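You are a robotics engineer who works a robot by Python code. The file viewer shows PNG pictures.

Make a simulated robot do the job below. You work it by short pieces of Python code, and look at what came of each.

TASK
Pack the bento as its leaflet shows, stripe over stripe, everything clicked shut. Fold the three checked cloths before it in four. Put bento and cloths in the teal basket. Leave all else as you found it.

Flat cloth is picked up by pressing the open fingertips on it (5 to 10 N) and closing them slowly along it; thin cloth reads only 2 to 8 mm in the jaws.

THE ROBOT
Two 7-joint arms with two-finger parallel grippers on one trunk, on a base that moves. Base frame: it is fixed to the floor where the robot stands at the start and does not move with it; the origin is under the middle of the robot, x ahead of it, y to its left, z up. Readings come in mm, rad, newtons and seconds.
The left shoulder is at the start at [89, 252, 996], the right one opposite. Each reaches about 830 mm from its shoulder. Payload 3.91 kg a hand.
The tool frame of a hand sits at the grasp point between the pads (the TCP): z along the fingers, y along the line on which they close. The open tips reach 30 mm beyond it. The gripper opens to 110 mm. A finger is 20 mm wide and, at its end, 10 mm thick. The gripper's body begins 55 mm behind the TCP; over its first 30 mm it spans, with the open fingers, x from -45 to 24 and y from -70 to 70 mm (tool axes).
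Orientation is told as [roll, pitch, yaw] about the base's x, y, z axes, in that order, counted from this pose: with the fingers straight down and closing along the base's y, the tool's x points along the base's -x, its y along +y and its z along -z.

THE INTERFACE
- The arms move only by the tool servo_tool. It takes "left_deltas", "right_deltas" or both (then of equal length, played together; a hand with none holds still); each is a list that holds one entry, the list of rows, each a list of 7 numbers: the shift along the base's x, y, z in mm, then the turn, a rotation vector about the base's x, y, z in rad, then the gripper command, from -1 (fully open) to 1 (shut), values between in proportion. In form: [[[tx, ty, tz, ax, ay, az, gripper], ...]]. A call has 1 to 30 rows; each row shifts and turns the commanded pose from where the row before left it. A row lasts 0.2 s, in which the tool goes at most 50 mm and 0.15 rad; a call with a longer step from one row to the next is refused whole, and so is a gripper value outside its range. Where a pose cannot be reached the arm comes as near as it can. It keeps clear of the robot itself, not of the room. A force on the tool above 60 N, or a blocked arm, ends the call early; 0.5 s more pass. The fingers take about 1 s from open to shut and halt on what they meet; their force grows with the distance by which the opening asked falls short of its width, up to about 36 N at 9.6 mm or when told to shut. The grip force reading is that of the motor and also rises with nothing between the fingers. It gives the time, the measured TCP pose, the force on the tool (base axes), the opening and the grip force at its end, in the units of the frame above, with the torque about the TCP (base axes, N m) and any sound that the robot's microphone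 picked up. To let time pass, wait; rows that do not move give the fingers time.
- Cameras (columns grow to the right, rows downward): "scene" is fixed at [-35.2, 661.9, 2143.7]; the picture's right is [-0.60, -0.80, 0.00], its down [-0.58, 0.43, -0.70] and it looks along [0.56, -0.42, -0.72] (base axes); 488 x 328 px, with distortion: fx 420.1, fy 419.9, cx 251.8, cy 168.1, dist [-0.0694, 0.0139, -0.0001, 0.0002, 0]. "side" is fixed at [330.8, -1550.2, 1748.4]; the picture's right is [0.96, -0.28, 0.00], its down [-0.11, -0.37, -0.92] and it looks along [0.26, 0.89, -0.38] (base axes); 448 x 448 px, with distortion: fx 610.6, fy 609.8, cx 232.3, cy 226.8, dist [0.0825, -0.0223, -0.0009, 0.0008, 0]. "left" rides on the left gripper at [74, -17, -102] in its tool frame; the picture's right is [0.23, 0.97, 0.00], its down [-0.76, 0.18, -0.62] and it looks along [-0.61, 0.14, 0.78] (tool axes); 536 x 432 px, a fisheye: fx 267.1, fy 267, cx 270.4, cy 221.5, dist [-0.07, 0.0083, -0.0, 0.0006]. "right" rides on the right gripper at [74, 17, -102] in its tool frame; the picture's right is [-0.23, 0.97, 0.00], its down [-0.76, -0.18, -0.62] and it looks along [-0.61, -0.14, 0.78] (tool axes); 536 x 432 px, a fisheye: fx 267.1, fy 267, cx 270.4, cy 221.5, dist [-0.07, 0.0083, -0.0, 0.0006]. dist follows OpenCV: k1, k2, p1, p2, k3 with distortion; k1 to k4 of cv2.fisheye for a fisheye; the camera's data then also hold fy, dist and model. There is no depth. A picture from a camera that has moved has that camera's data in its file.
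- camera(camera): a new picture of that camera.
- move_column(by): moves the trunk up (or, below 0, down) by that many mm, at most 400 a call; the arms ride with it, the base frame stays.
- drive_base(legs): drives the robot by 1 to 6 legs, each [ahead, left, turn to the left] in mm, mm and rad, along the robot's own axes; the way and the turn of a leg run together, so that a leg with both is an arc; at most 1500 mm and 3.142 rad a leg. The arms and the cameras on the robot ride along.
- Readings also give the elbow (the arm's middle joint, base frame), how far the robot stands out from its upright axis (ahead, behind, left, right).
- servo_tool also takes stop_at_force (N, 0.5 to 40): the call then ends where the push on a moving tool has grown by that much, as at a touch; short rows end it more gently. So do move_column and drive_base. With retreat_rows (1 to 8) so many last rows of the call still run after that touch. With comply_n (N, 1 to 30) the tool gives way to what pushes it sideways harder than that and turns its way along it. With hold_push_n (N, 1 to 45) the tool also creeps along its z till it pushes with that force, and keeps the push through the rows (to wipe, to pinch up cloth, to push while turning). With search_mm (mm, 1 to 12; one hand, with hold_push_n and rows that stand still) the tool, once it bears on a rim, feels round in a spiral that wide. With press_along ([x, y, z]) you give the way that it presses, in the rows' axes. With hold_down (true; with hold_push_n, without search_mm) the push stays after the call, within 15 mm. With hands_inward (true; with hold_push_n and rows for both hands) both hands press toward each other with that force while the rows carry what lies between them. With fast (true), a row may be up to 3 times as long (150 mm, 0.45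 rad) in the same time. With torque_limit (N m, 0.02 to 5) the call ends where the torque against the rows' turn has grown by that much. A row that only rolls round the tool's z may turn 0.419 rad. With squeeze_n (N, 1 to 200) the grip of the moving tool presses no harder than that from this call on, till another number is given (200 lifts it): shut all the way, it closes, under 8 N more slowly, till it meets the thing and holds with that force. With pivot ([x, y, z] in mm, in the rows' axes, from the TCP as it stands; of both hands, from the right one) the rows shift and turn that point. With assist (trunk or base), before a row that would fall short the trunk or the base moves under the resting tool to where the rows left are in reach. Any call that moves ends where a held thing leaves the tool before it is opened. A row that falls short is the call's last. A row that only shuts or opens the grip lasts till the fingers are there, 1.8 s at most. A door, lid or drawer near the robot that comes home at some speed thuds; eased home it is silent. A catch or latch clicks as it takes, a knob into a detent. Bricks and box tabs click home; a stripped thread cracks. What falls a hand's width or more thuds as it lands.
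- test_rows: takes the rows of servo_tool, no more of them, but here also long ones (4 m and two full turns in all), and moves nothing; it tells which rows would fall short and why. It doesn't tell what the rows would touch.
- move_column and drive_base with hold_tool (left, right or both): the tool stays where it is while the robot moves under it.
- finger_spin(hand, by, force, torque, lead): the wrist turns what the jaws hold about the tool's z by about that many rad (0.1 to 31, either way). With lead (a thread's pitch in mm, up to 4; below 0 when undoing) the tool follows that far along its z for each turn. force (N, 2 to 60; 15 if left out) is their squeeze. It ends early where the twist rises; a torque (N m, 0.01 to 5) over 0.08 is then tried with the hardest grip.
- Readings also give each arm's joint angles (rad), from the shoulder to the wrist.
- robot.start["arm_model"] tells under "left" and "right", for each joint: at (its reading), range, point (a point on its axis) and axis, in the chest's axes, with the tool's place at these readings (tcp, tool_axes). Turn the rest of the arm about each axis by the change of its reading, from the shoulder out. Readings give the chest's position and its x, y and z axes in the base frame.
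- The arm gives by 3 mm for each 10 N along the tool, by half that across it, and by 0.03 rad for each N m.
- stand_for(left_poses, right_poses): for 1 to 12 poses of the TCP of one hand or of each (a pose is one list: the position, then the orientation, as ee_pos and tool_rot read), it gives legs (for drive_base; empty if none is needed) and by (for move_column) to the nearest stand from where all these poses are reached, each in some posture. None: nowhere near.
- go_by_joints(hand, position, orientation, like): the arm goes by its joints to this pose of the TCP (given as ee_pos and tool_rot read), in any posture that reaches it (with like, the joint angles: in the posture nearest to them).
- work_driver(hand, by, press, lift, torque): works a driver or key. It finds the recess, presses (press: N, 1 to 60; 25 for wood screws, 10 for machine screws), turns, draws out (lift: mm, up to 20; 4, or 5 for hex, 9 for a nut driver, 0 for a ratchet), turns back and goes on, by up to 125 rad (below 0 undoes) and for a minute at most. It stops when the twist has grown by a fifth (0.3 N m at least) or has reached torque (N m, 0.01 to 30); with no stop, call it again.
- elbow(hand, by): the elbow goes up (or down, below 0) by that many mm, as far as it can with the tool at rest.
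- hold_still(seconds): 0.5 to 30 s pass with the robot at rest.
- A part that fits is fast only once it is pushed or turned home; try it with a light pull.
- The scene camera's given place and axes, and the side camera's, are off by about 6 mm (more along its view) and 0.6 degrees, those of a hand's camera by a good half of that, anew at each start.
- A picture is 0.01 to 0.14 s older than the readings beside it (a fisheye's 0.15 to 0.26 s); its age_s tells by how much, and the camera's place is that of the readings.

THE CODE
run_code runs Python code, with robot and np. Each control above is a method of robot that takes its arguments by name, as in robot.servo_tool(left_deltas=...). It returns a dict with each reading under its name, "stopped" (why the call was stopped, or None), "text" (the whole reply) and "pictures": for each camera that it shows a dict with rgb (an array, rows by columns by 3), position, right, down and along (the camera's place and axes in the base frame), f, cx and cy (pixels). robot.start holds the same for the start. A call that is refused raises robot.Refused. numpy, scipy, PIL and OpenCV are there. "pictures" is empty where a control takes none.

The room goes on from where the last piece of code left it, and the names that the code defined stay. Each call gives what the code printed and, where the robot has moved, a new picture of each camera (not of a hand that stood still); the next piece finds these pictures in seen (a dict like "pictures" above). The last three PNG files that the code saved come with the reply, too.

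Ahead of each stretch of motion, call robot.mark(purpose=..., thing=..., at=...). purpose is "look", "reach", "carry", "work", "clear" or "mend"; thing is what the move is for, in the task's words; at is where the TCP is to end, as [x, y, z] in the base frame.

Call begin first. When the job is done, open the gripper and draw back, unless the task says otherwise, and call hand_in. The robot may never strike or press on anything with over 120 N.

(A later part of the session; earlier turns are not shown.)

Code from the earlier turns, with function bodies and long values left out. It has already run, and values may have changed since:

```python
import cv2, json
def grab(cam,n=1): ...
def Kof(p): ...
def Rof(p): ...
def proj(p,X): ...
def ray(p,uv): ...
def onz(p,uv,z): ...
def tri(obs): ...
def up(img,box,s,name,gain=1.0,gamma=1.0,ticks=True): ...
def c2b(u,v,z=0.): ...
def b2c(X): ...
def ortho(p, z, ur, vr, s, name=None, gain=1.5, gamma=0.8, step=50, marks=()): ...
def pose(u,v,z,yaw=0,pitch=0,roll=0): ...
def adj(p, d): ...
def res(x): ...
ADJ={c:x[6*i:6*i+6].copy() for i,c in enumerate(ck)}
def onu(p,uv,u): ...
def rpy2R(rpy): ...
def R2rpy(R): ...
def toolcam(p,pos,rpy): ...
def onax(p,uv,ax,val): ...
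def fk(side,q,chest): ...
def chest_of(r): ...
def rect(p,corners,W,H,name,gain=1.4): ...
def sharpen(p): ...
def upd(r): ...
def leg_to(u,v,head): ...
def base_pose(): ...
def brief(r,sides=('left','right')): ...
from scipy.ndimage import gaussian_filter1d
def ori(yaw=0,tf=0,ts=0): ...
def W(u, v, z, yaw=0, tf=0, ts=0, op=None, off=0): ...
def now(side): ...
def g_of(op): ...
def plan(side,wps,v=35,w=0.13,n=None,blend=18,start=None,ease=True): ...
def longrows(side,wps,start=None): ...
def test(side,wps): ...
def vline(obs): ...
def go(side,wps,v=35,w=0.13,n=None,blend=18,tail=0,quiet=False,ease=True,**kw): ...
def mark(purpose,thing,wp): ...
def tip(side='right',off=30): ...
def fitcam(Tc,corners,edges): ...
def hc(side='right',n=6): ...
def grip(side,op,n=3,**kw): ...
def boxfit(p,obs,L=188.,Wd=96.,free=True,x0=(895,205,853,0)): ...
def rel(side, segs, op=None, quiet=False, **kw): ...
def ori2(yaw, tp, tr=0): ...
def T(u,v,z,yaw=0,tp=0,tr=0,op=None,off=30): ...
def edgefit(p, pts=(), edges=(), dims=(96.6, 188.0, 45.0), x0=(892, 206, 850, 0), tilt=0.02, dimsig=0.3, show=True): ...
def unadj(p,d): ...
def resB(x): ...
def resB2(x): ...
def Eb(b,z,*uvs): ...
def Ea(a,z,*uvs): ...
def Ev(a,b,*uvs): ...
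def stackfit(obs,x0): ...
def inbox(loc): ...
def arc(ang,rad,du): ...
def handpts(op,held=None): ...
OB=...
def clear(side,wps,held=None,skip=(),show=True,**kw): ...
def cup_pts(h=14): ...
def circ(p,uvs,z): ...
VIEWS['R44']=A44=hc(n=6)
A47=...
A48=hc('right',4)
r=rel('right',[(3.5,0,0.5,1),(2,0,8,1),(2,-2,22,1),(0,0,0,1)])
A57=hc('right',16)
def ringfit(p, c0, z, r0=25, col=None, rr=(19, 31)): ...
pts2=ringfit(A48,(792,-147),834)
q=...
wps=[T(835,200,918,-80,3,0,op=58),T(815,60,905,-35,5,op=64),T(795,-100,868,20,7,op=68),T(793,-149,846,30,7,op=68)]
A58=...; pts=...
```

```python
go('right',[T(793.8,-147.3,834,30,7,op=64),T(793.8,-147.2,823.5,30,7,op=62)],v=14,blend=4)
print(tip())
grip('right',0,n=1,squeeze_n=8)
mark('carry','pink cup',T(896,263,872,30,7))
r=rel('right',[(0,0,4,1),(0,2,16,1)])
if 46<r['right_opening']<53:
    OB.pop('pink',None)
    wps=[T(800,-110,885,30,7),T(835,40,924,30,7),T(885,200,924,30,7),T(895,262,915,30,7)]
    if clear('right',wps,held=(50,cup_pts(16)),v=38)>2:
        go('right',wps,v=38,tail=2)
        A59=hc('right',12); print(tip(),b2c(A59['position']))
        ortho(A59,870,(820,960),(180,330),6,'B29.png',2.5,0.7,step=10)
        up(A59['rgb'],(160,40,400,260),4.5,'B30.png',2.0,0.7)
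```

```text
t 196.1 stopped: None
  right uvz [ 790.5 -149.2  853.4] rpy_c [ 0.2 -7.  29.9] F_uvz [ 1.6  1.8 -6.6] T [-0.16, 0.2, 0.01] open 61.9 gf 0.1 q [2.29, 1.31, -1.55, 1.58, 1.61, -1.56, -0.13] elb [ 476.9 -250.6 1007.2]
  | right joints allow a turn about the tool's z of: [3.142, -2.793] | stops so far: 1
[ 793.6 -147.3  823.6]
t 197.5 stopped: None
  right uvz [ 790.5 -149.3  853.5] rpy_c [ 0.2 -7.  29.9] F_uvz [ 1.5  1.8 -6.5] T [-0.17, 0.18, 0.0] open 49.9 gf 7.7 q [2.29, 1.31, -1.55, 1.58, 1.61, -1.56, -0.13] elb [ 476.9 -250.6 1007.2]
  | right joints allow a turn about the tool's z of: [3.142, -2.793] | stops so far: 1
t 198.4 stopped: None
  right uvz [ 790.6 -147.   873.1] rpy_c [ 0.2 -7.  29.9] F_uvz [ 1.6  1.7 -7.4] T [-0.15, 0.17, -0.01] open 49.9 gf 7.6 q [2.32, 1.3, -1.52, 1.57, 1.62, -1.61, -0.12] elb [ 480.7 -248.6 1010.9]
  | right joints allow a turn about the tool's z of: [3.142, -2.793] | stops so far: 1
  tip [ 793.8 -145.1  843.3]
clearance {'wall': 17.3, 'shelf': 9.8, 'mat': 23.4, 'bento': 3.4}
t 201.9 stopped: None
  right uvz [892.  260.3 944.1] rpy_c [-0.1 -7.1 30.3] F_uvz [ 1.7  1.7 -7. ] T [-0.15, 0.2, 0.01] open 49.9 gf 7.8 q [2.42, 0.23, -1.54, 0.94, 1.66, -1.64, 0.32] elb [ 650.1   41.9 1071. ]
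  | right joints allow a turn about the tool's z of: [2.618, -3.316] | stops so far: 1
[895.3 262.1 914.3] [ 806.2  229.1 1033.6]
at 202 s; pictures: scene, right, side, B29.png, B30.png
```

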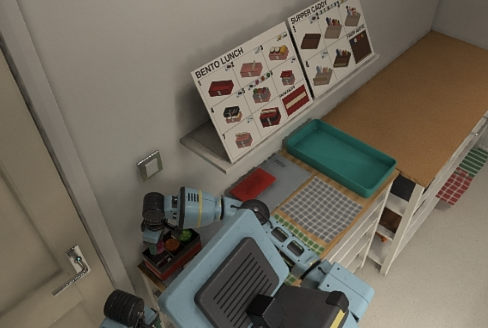

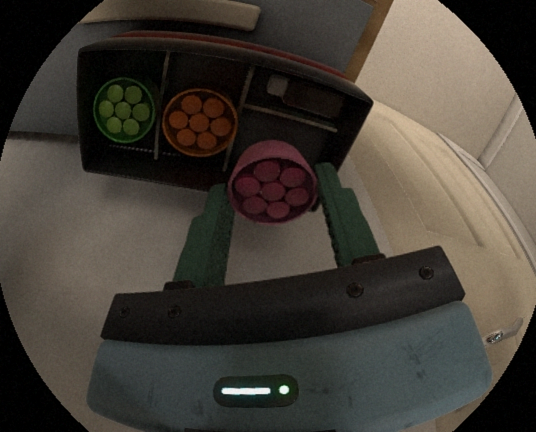

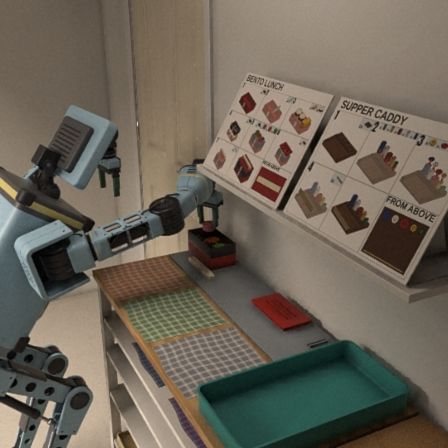

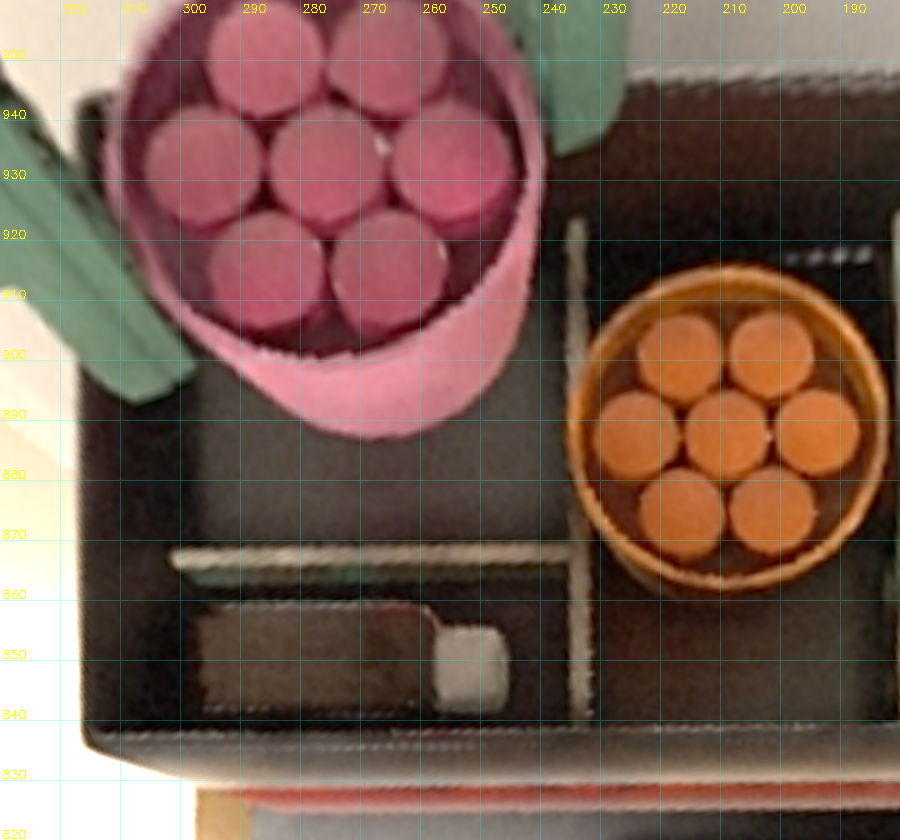

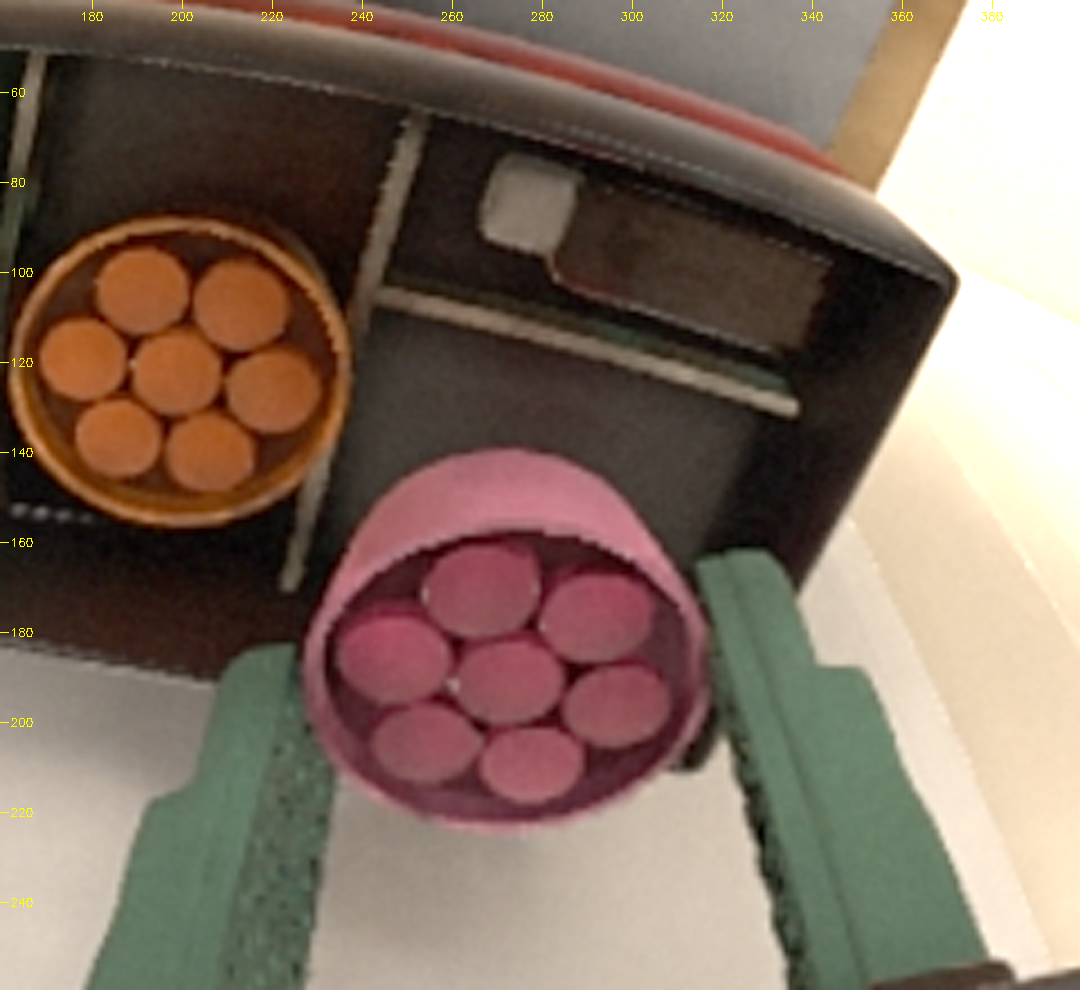

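```python
rel('right',[(-0.7,0.3,-6,1),(0,0,-8,1)],quiet=True)
r=rel('right',[(0,0,-20,4),(0,0,-12,6),(0,0,0,1)],stop_at_force=3)
A60=hc('right',12)
up(A60['rgb'],(160,40,400,260),4.5,'B31.png',2.0,0.7)
```

```text
t 205.4 stopped: stopped in row 11 (right hand): the force on the tool changed by as much as was asked; the commanded pose now lies on the row's line, as far along as the tool got
  right uvz [891.1 260.5 900.9] rpy_c [-0.2 -7.2 30.3] F_uvz [-0.  -0.2  0.3] T [-0.02, 0.0, -0.01] open 49.9 gf 7.7 q [2.35, 0.26, -1.55, 1.01, 1.61, -1.58, 0.35] elb [ 654.3   33.  1047.2]
  | right joints allow a turn about the tool's z of: [2.618, -3.316] | stops so far: 1 | stopped in row 11 (right hand): the force on the tool changed by as much as was asked; the commanded pose now lies on the row's line, as far along as the tool got
  tip [894.4 262.3 871.1]
at 205 s; pictures: scene, right, side, B31.png
```

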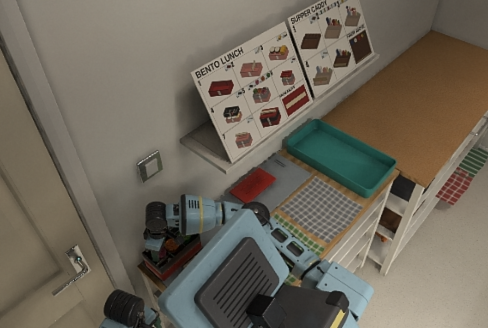

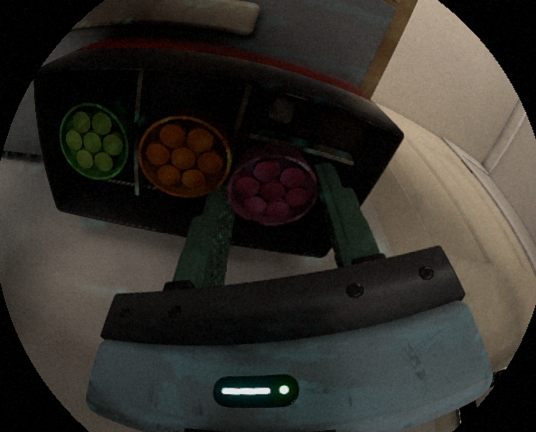

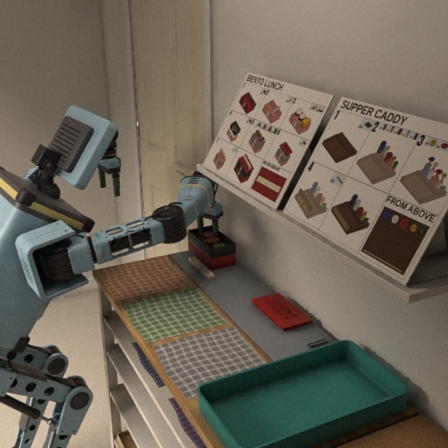

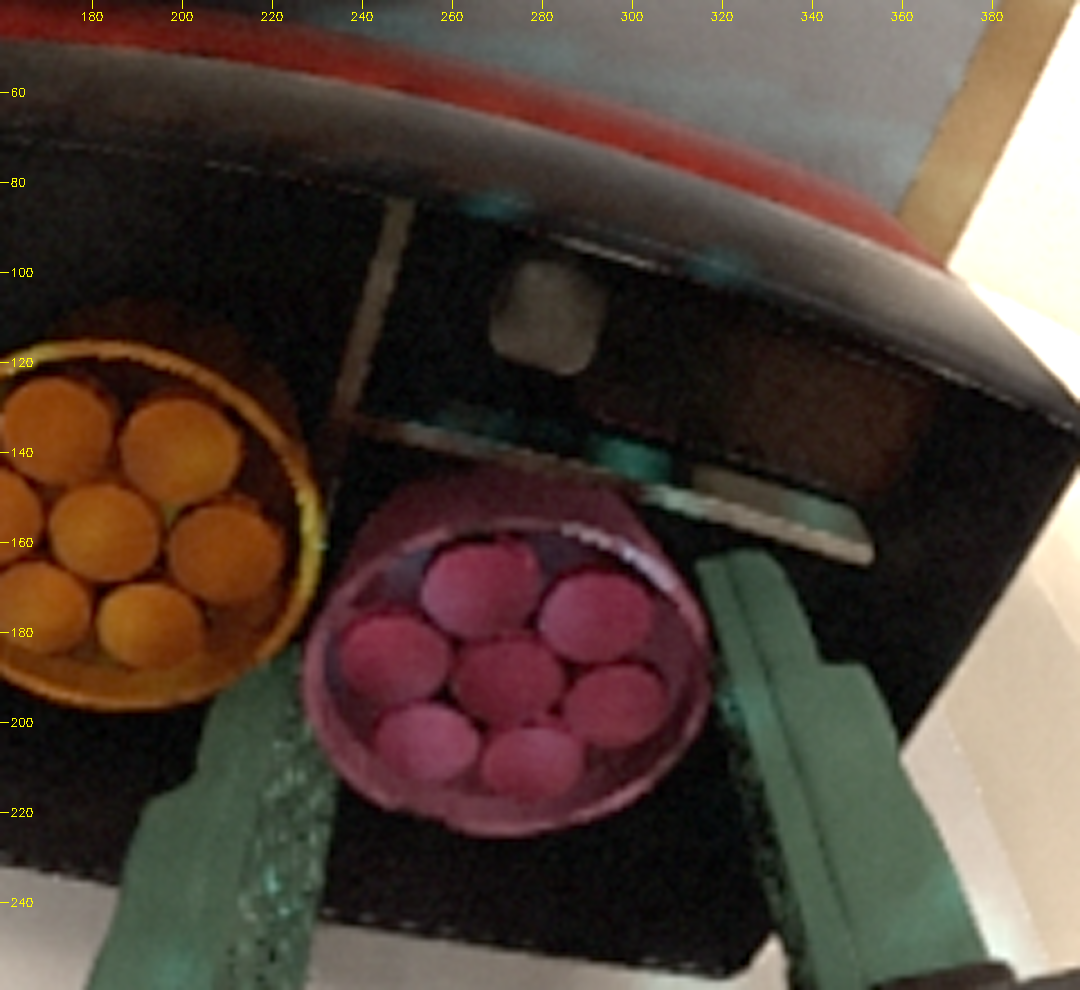

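```python
mark('clear','pink cup',T(894,262,915,30,7))
rel('right',[(0,0,0.3,1),(0,0,0,1)],op=54,quiet=True)
r=rel('right',[(0,0,5,1),(-1,-0.5,18,1),(-1,-0.5,20,1),(0,0,0,1)])
A61=hc('right',12)
ortho(A61,877,(820,950),(100,320),4.5,'B32.png',2.5,0.7,step=20)
ortho(A47,820,(830,960),(-350,-130),4.5,'B33.png',2.0,0.8,step=10)
ortho(A58,820,(830,960),(-480,-130),3,'B34.png',2.0,0.8,step=20)
```

```text
t 207.2 stopped: None
  right uvz [888.5 259.4 944.3] rpy_c [-0.1 -7.2 30.3] F_uvz [-0.3 -0.  -0.1] T [-0.01, -0.03, -0.01] open 53.8 gf 0.0 q [2.4, 0.24, -1.51, 0.96, 1.63, -1.66, 0.33] elb [ 651.2   38.8 1067.3]
  | right joints allow a turn about the tool's z of: [2.618, -3.316] | stops so far: 1
  tip [891.8 261.2 914.5]
at 207 s; pictures: scene, right, side, B32.png, B33.png, B34.png
```

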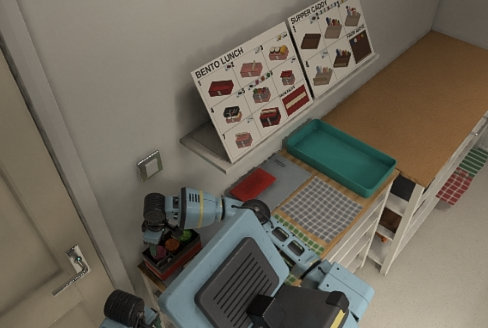

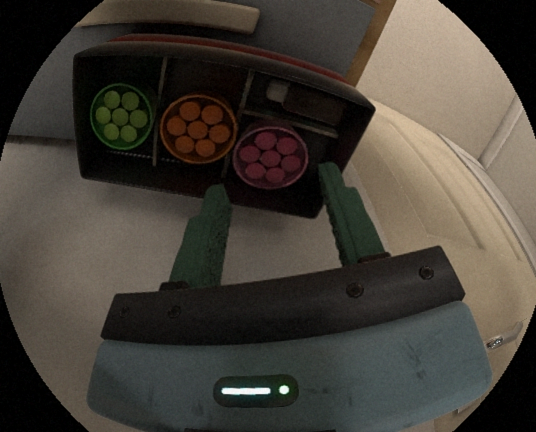

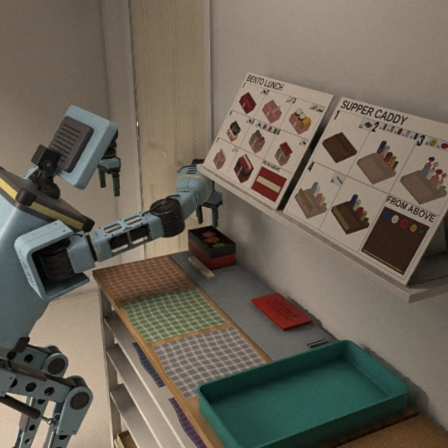

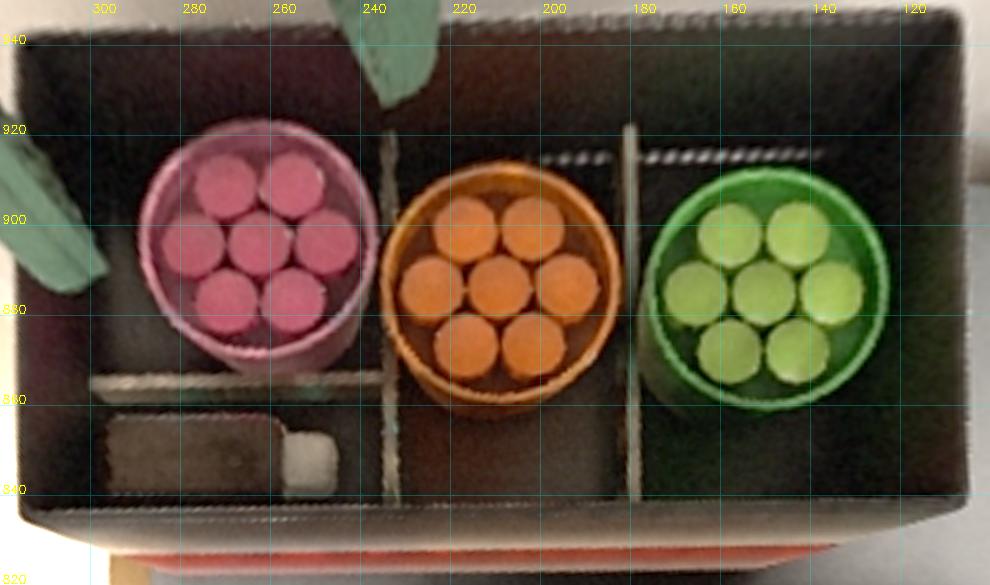

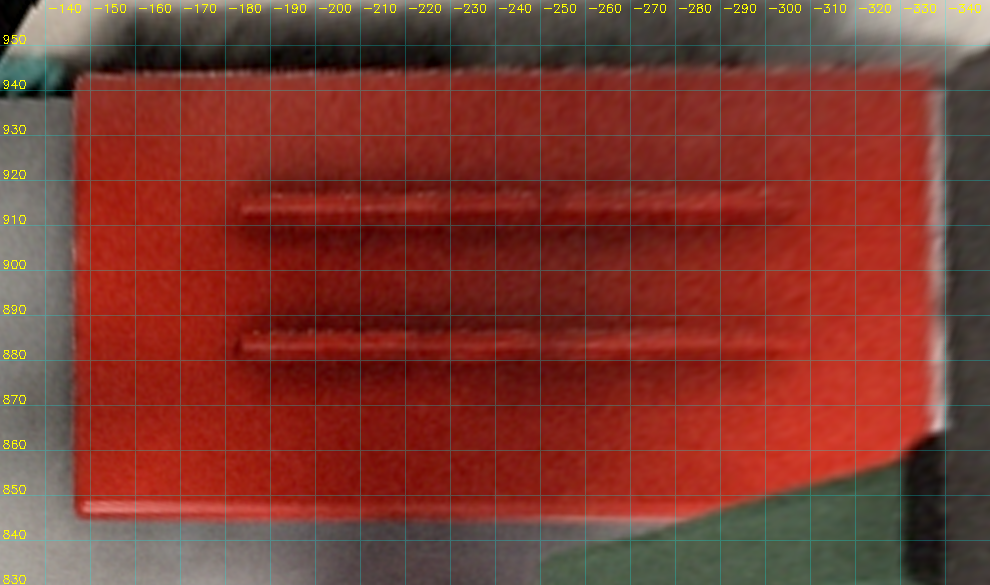

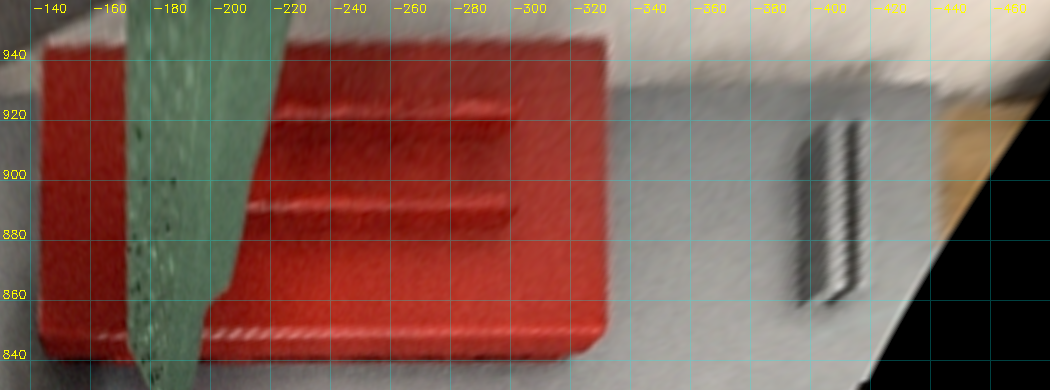

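```python
sc=adj(grab('scene',16),ADJ['S']); sd=adj(grab('side',16),ADJ['D'])
up(sc['rgb'],(188,28,318,168),8,'B35.png',1.3,0.9,ticks=False)
up(sd['rgb'],(195,68,338,208),7,'B36.png',1.2,0.9,ticks=False)
import os; print(sorted(f for f in os.listdir('.') if f.endswith('.png'))[:200]); print(os.getcwd())
```

```text
['B01.png', 'B02.png', 'B03.png', 'B04.png', 'B05.png', 'B06.png', 'B07.png', 'B08.png', 'B09.png', 'B10.png', 'B11.png', 'B12.png', 'B13.png', 'B14.png', 'B15.png', 'B16.png', 'B17.png', 'B18.png', 'B19.png', 'B20.png', 'B21.png', 'B22.png', 'B23.png', 'B24.png', 'B25.png', 'B26.png', 'B27.png', 'B28.png', 'B29.png', 'B30.png', 'B31.png', 'B32.png', 'B33.png', 'B34.png', 'B35.png', 'B36.png', 'a.png', 'b.png', 'c.png']
/workdir/runs/start0
at 207 s; pictures: B35.png, B36.png
```

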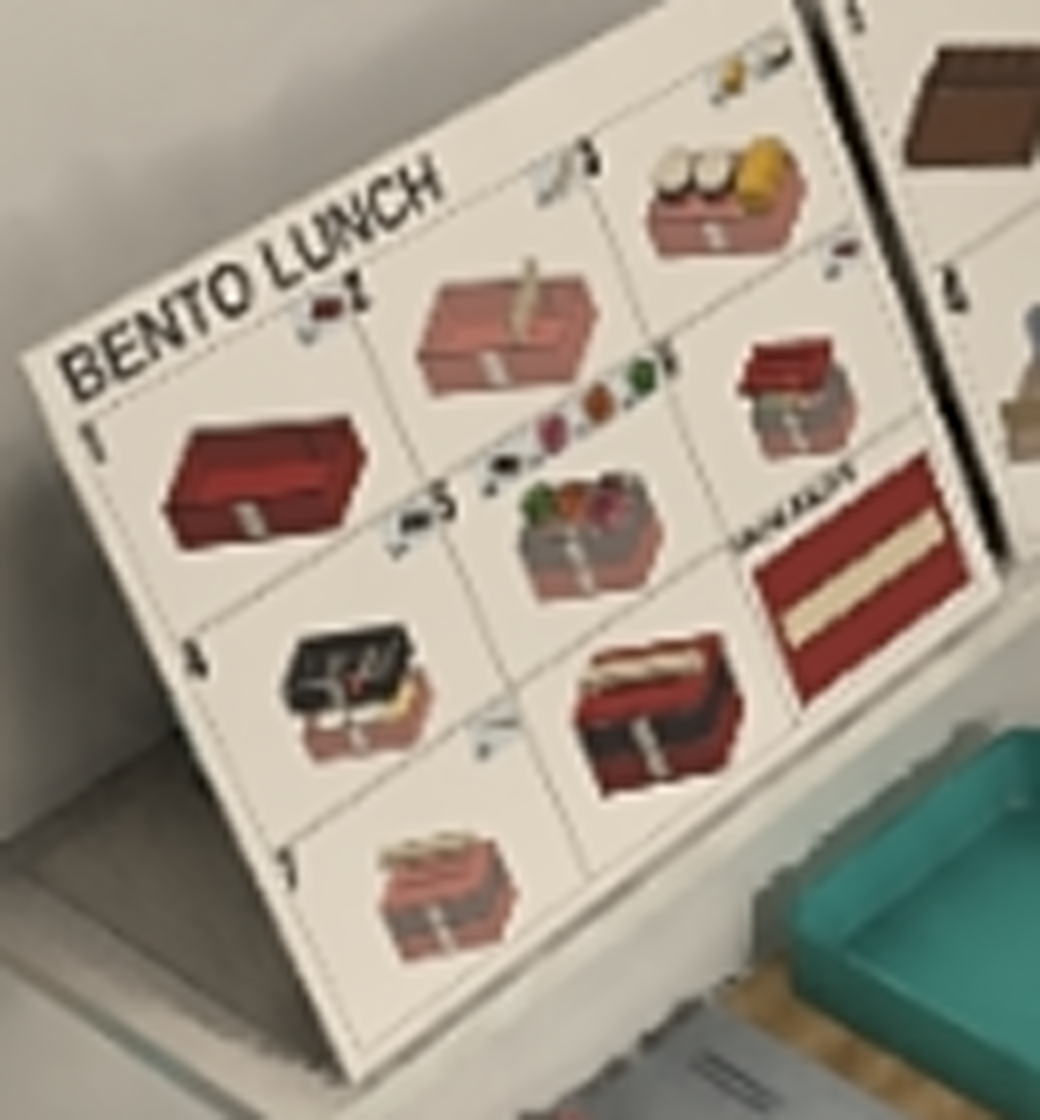

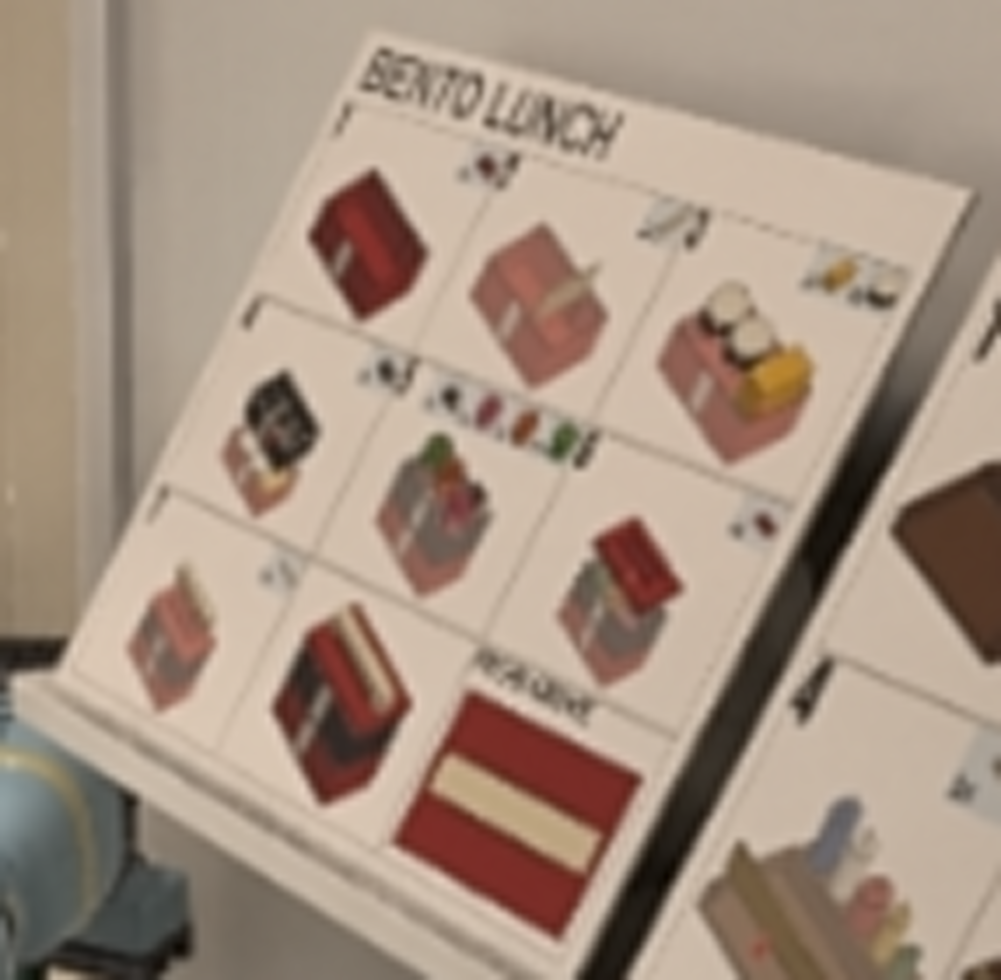

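```python
OB['bento']=(830,930,118,307,800,894); OB['lid']=(843,944,-337,-146,800,828)
wps=[T(868,200,918,15,7,op=52),T(855,60,912,-25,7,op=50),T(875,-120,875,-75,8,op=48),T(894,-203,848,-90,8,op=48)]
print(test('right',wps+[T(894,-203,822,-90,8),T(885,-150,880,-90,8),T(880,0,922,-90,8),T(880,250,915,-90,8),T(880,250,898,-90,8)]))
if clear('right',wps,v=42,w=0.14)>5:
    mark('reach','lid',T(894,-203,823,-90,8))
    go('right',wps,v=42,w=0.14,tail=2)
    A62=hc('right',8); print(tip(),b2c(A62['position']))
    ortho(A62,822,(830,960),(-350,-130),4.5,'B37.png',2.0,0.8,step=10)
    up(A62['rgb'],(140,20,420,280),3.5,'B38.png',1.6,0.8)
```

```text
every row is in reach
clearance {'wall': 21.7, 'shelf': 21.0, 'bento': 17.7, 'lid': 18.6}
t 211.1 stopped: None
  right uvz [ 893.8 -198.8  877.4] rpy_c [  0.   -7.8 -90.1] F_uvz [-1.9 -1.5  6.5] T [0.29, -0.33, 0.0] open 47.8 gf 0.1 q [2.35, 0.87, -1.64, 0.79, 1.47, -1.68, 1.6] elb [ 587.4 -156.7 1032. ]
  | right joints allow a turn about the tool's z of: [1.396, -4.538] | stops so far: 1
[ 893.8 -202.9  847.7] [ 910.7 -108.4  965.9]
at 211 s; pictures: scene, right, side, B37.png, B38.png
```

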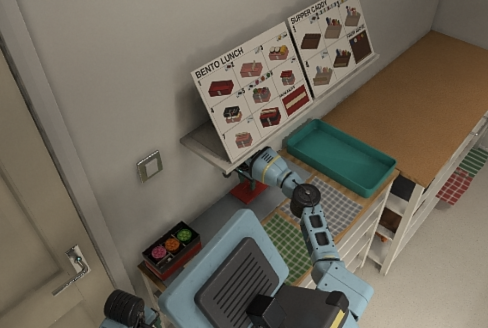

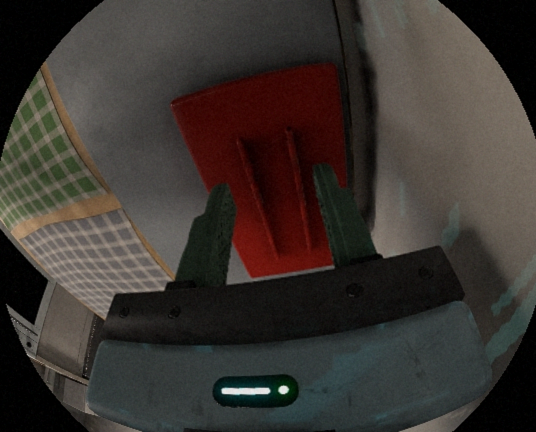

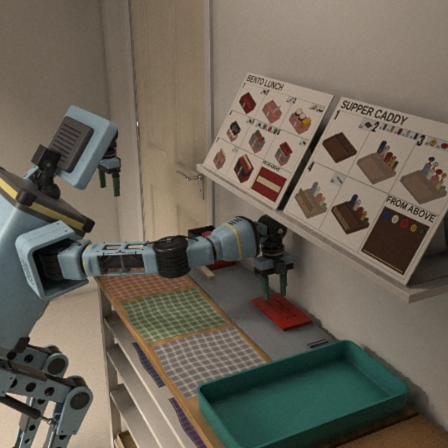

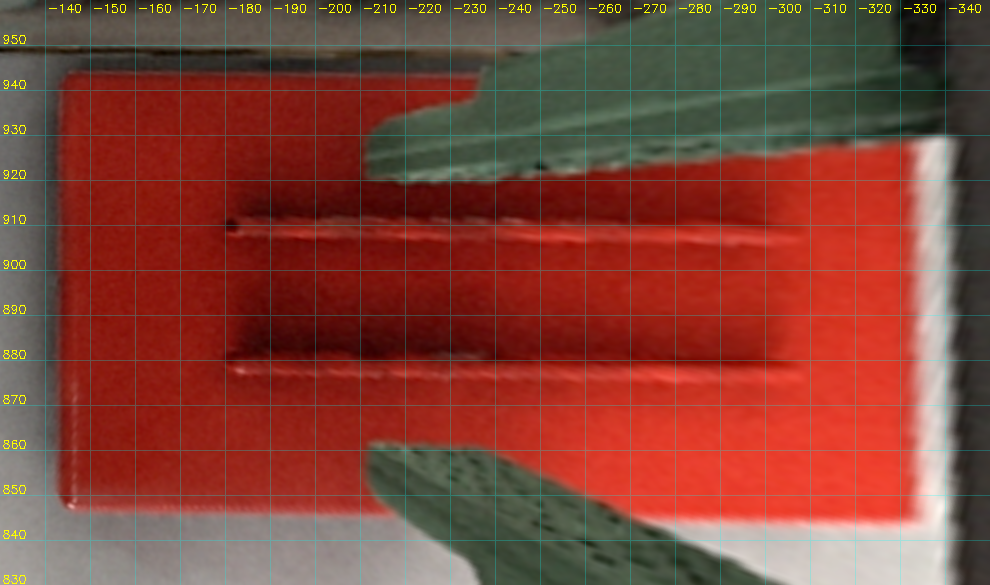

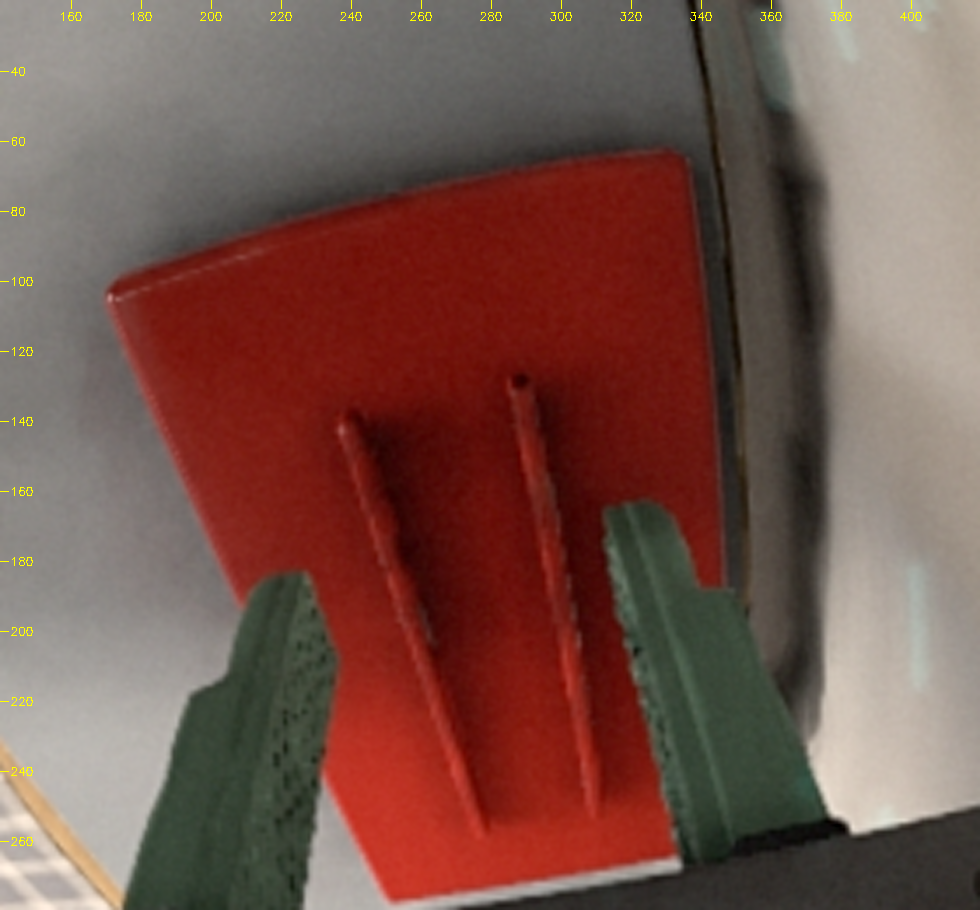

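```python
go('right',[T(894.6,-203,831,-90.5,8,op=44)],v=12,quiet=True)
r=rel('right',[(0,0,-6,2),(0,0,-8,4)],stop_at_force=2.5)
if r['stopped']:
    r=rel('right',[(0,0,0.2,1)],op=0,squeeze_n=28); r=grip('right',0,n=1)
    if 28<r['right_opening']<38:
        mark('carry','lid',T(880,250,898,-90,8))
        r=rel('right',[(0,0,3,1),(0,0,10,1),(-2,4,12,1),(0,0,0,2)])
        A63=hc('right',8)
        up(A63['rgb'],(120,20,420,300),3.4,'B39.png',1.6,0.8)
        sd=adj(grab('side',6),ADJ['D']); up(sd['rgb'],(235,265,325,340),10,'B40.png',1.3,0.8)
```

```text
t 213.4 stopped: stopped in row 4 (right hand): the force on the tool changed by as much as was asked; the commanded pose now lies on the row's line, as far along as the tool got
  right uvz [ 894.9 -198.3  855. ] rpy_c [  0.   -7.8 -90.5] F_uvz [0.1 0.1 0.2] T [0.01, 0.01, 0.0] open 45.0 gf 0.0 q [2.32, 0.87, -1.67, 0.8, 1.49, -1.63, 1.62] elb [ 587.4 -157.6 1025.1]
  | right joints allow a turn about the tool's z of: [1.396, -4.538] | stops so far: 1 | stopped in row 4 (right hand): the force on the tool changed by as much as was asked; the commanded pose now lies on the row's line, as far along as the tool got
  tip [ 894.8 -202.4  825.3]
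t 214.4 stopped: None
  right uvz [ 895.3 -198.5  855. ] rpy_c [  0.   -8.3 -90.4] F_uvz [-0.1  0.1  0. ] T [0.01, -0.0, 0.0] open 32.5 gf 23.9 q [2.3, 0.87, -1.61, 0.8, 1.45, -1.65, 1.62] elb [ 588.7 -157.  1019.8]
  | right joints allow a turn about the tool's z of: [1.396, -4.538] | stops so far: 1
  tip [ 895.3 -202.8  825.3]
t 214.7 stopped: None
  right uvz [ 895.3 -198.5  855. ] rpy_c [  0.   -8.3 -90.4] F_uvz [-0.1  0.1  0. ] T [-0.03, -0.03, 0.01] open 32.5 gf 24.6 q [2.3, 0.87, -1.61, 0.8, 1.45, -1.65, 1.62] elb [ 588.7 -157.  1019.8]
  | right joints allow a turn about the tool's z of: [1.396, -4.538] | stops so far: 1
t 215.8 stopped: None
  right uvz [ 893.  -194.9  879.7] rpy_c [ -0.1  -8.3 -90.4] F_uvz [-0.  -0.1 -0.5] T [0.03, 0.0, -0.01] open 32.5 gf 24.3 q [2.34, 0.87, -1.6, 0.81, 1.44, -1.7, 1.62] elb [ 587.5 -157.5 1030.1]
  | right joints allow a turn about the tool's z of: [1.396, -4.538] | stops so far: 1
  tip [ 892.9 -199.2  850. ]
at 216 s; pictures: scene, right, side, B39.png, B40.png
```

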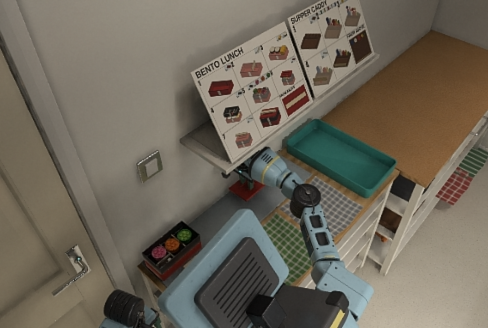

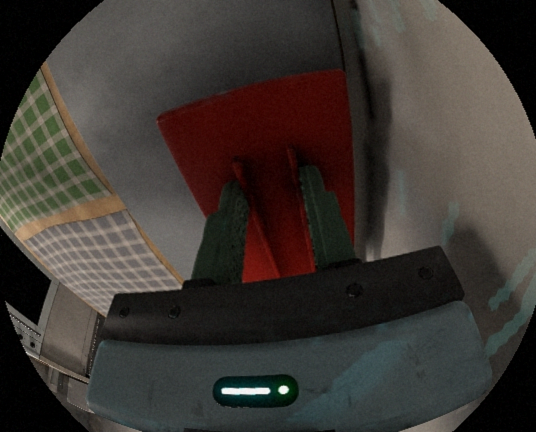

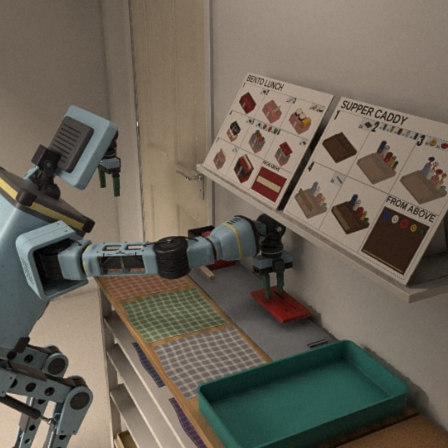

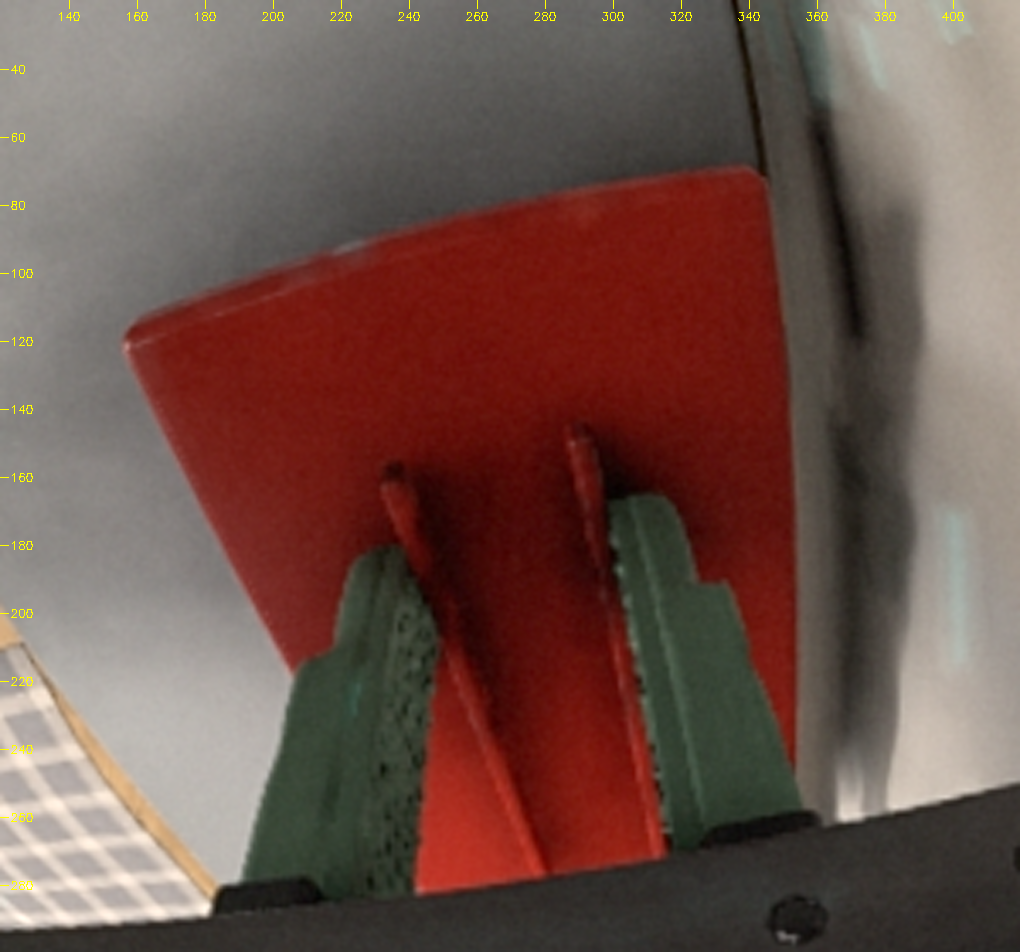

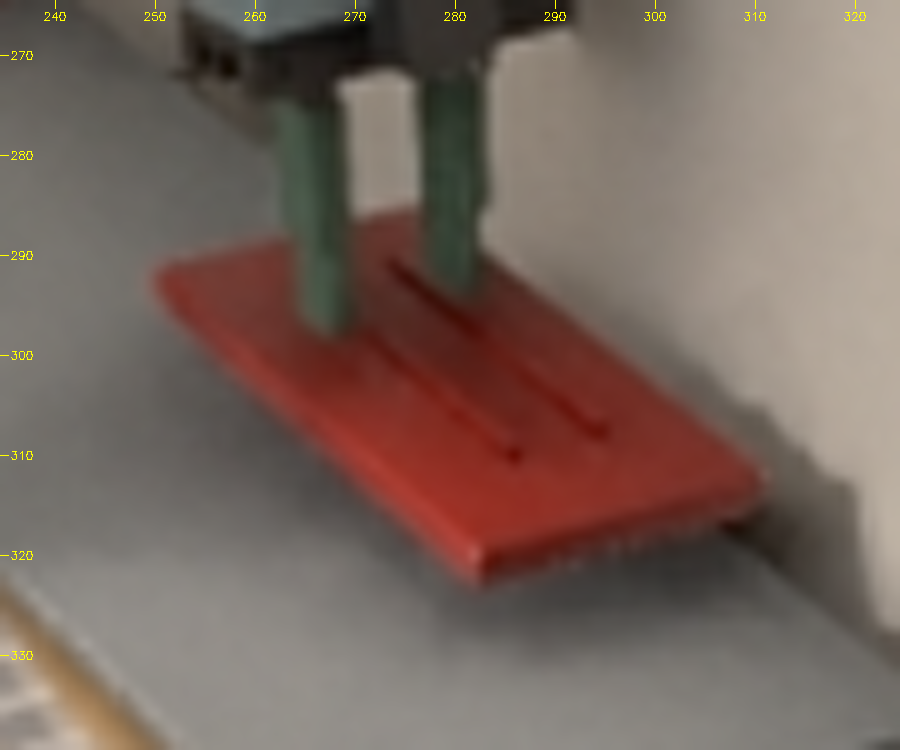

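```python
OB.pop('lid',None)
def held_from_world(P):
    p0,R0=now('right'); return (np.array([c2b(*q) for q in P])-p0)@R0
t=tip()
LIDP=held_from_world([(t[0]+a,t[1]+b,t[2]+c) for a in(-49,0,49) for b in np.linspace(-131,59,8) for c in(-17,-1)])
wps=[T(886,-130,885,-90.4,8.3),T(882,-20,918,-90,8.3),T(880,100,920,-89.6,8.3),T(880,185,918,-89.5,8.3)]
if clear('right',wps,held=(33,LIDP),v=36)>2:
    go('right',wps,v=36,tail=2)
    A64=hc('right',12); print(tip(),b2c(A64['position']))
    up(A64['rgb'],(110,0,420,280),3.4,'B41.png',2.0,0.7)
    ortho(A64,892,(815,945),(150,320),6,'B42.png',2.5,0.7,step=10)
    sd=adj(grab('side',8),ADJ['D']); up(sd['rgb'],(175,210,265,285),10,'B43.png',1.3,0.8)
```

```text
clearance {'wall': 22.5, 'shelf': 12.5, 'bento': 6.9}
t 218.9 stopped: None
  right uvz [879.6 189.3 947.7] rpy_c [  0.4  -8.2 -89.7] F_uvz [-0.1  0.  -0.5] T [0.03, -0.01, 0.0] open 32.5 gf 24.8 q [2.44, 0.29, -1.56, 0.96, 1.61, -1.87, 2.34] elb [ 648.6   19.6 1071. ]
  | right joints allow a turn about the tool's z of: [0.524, -5.236] | stops so far: 1
[879.9 185.  918. ] [ 895.3  280.2 1035.7]
at 219 s; pictures: scene, right, side, B41.png, B42.png, B43.png
```

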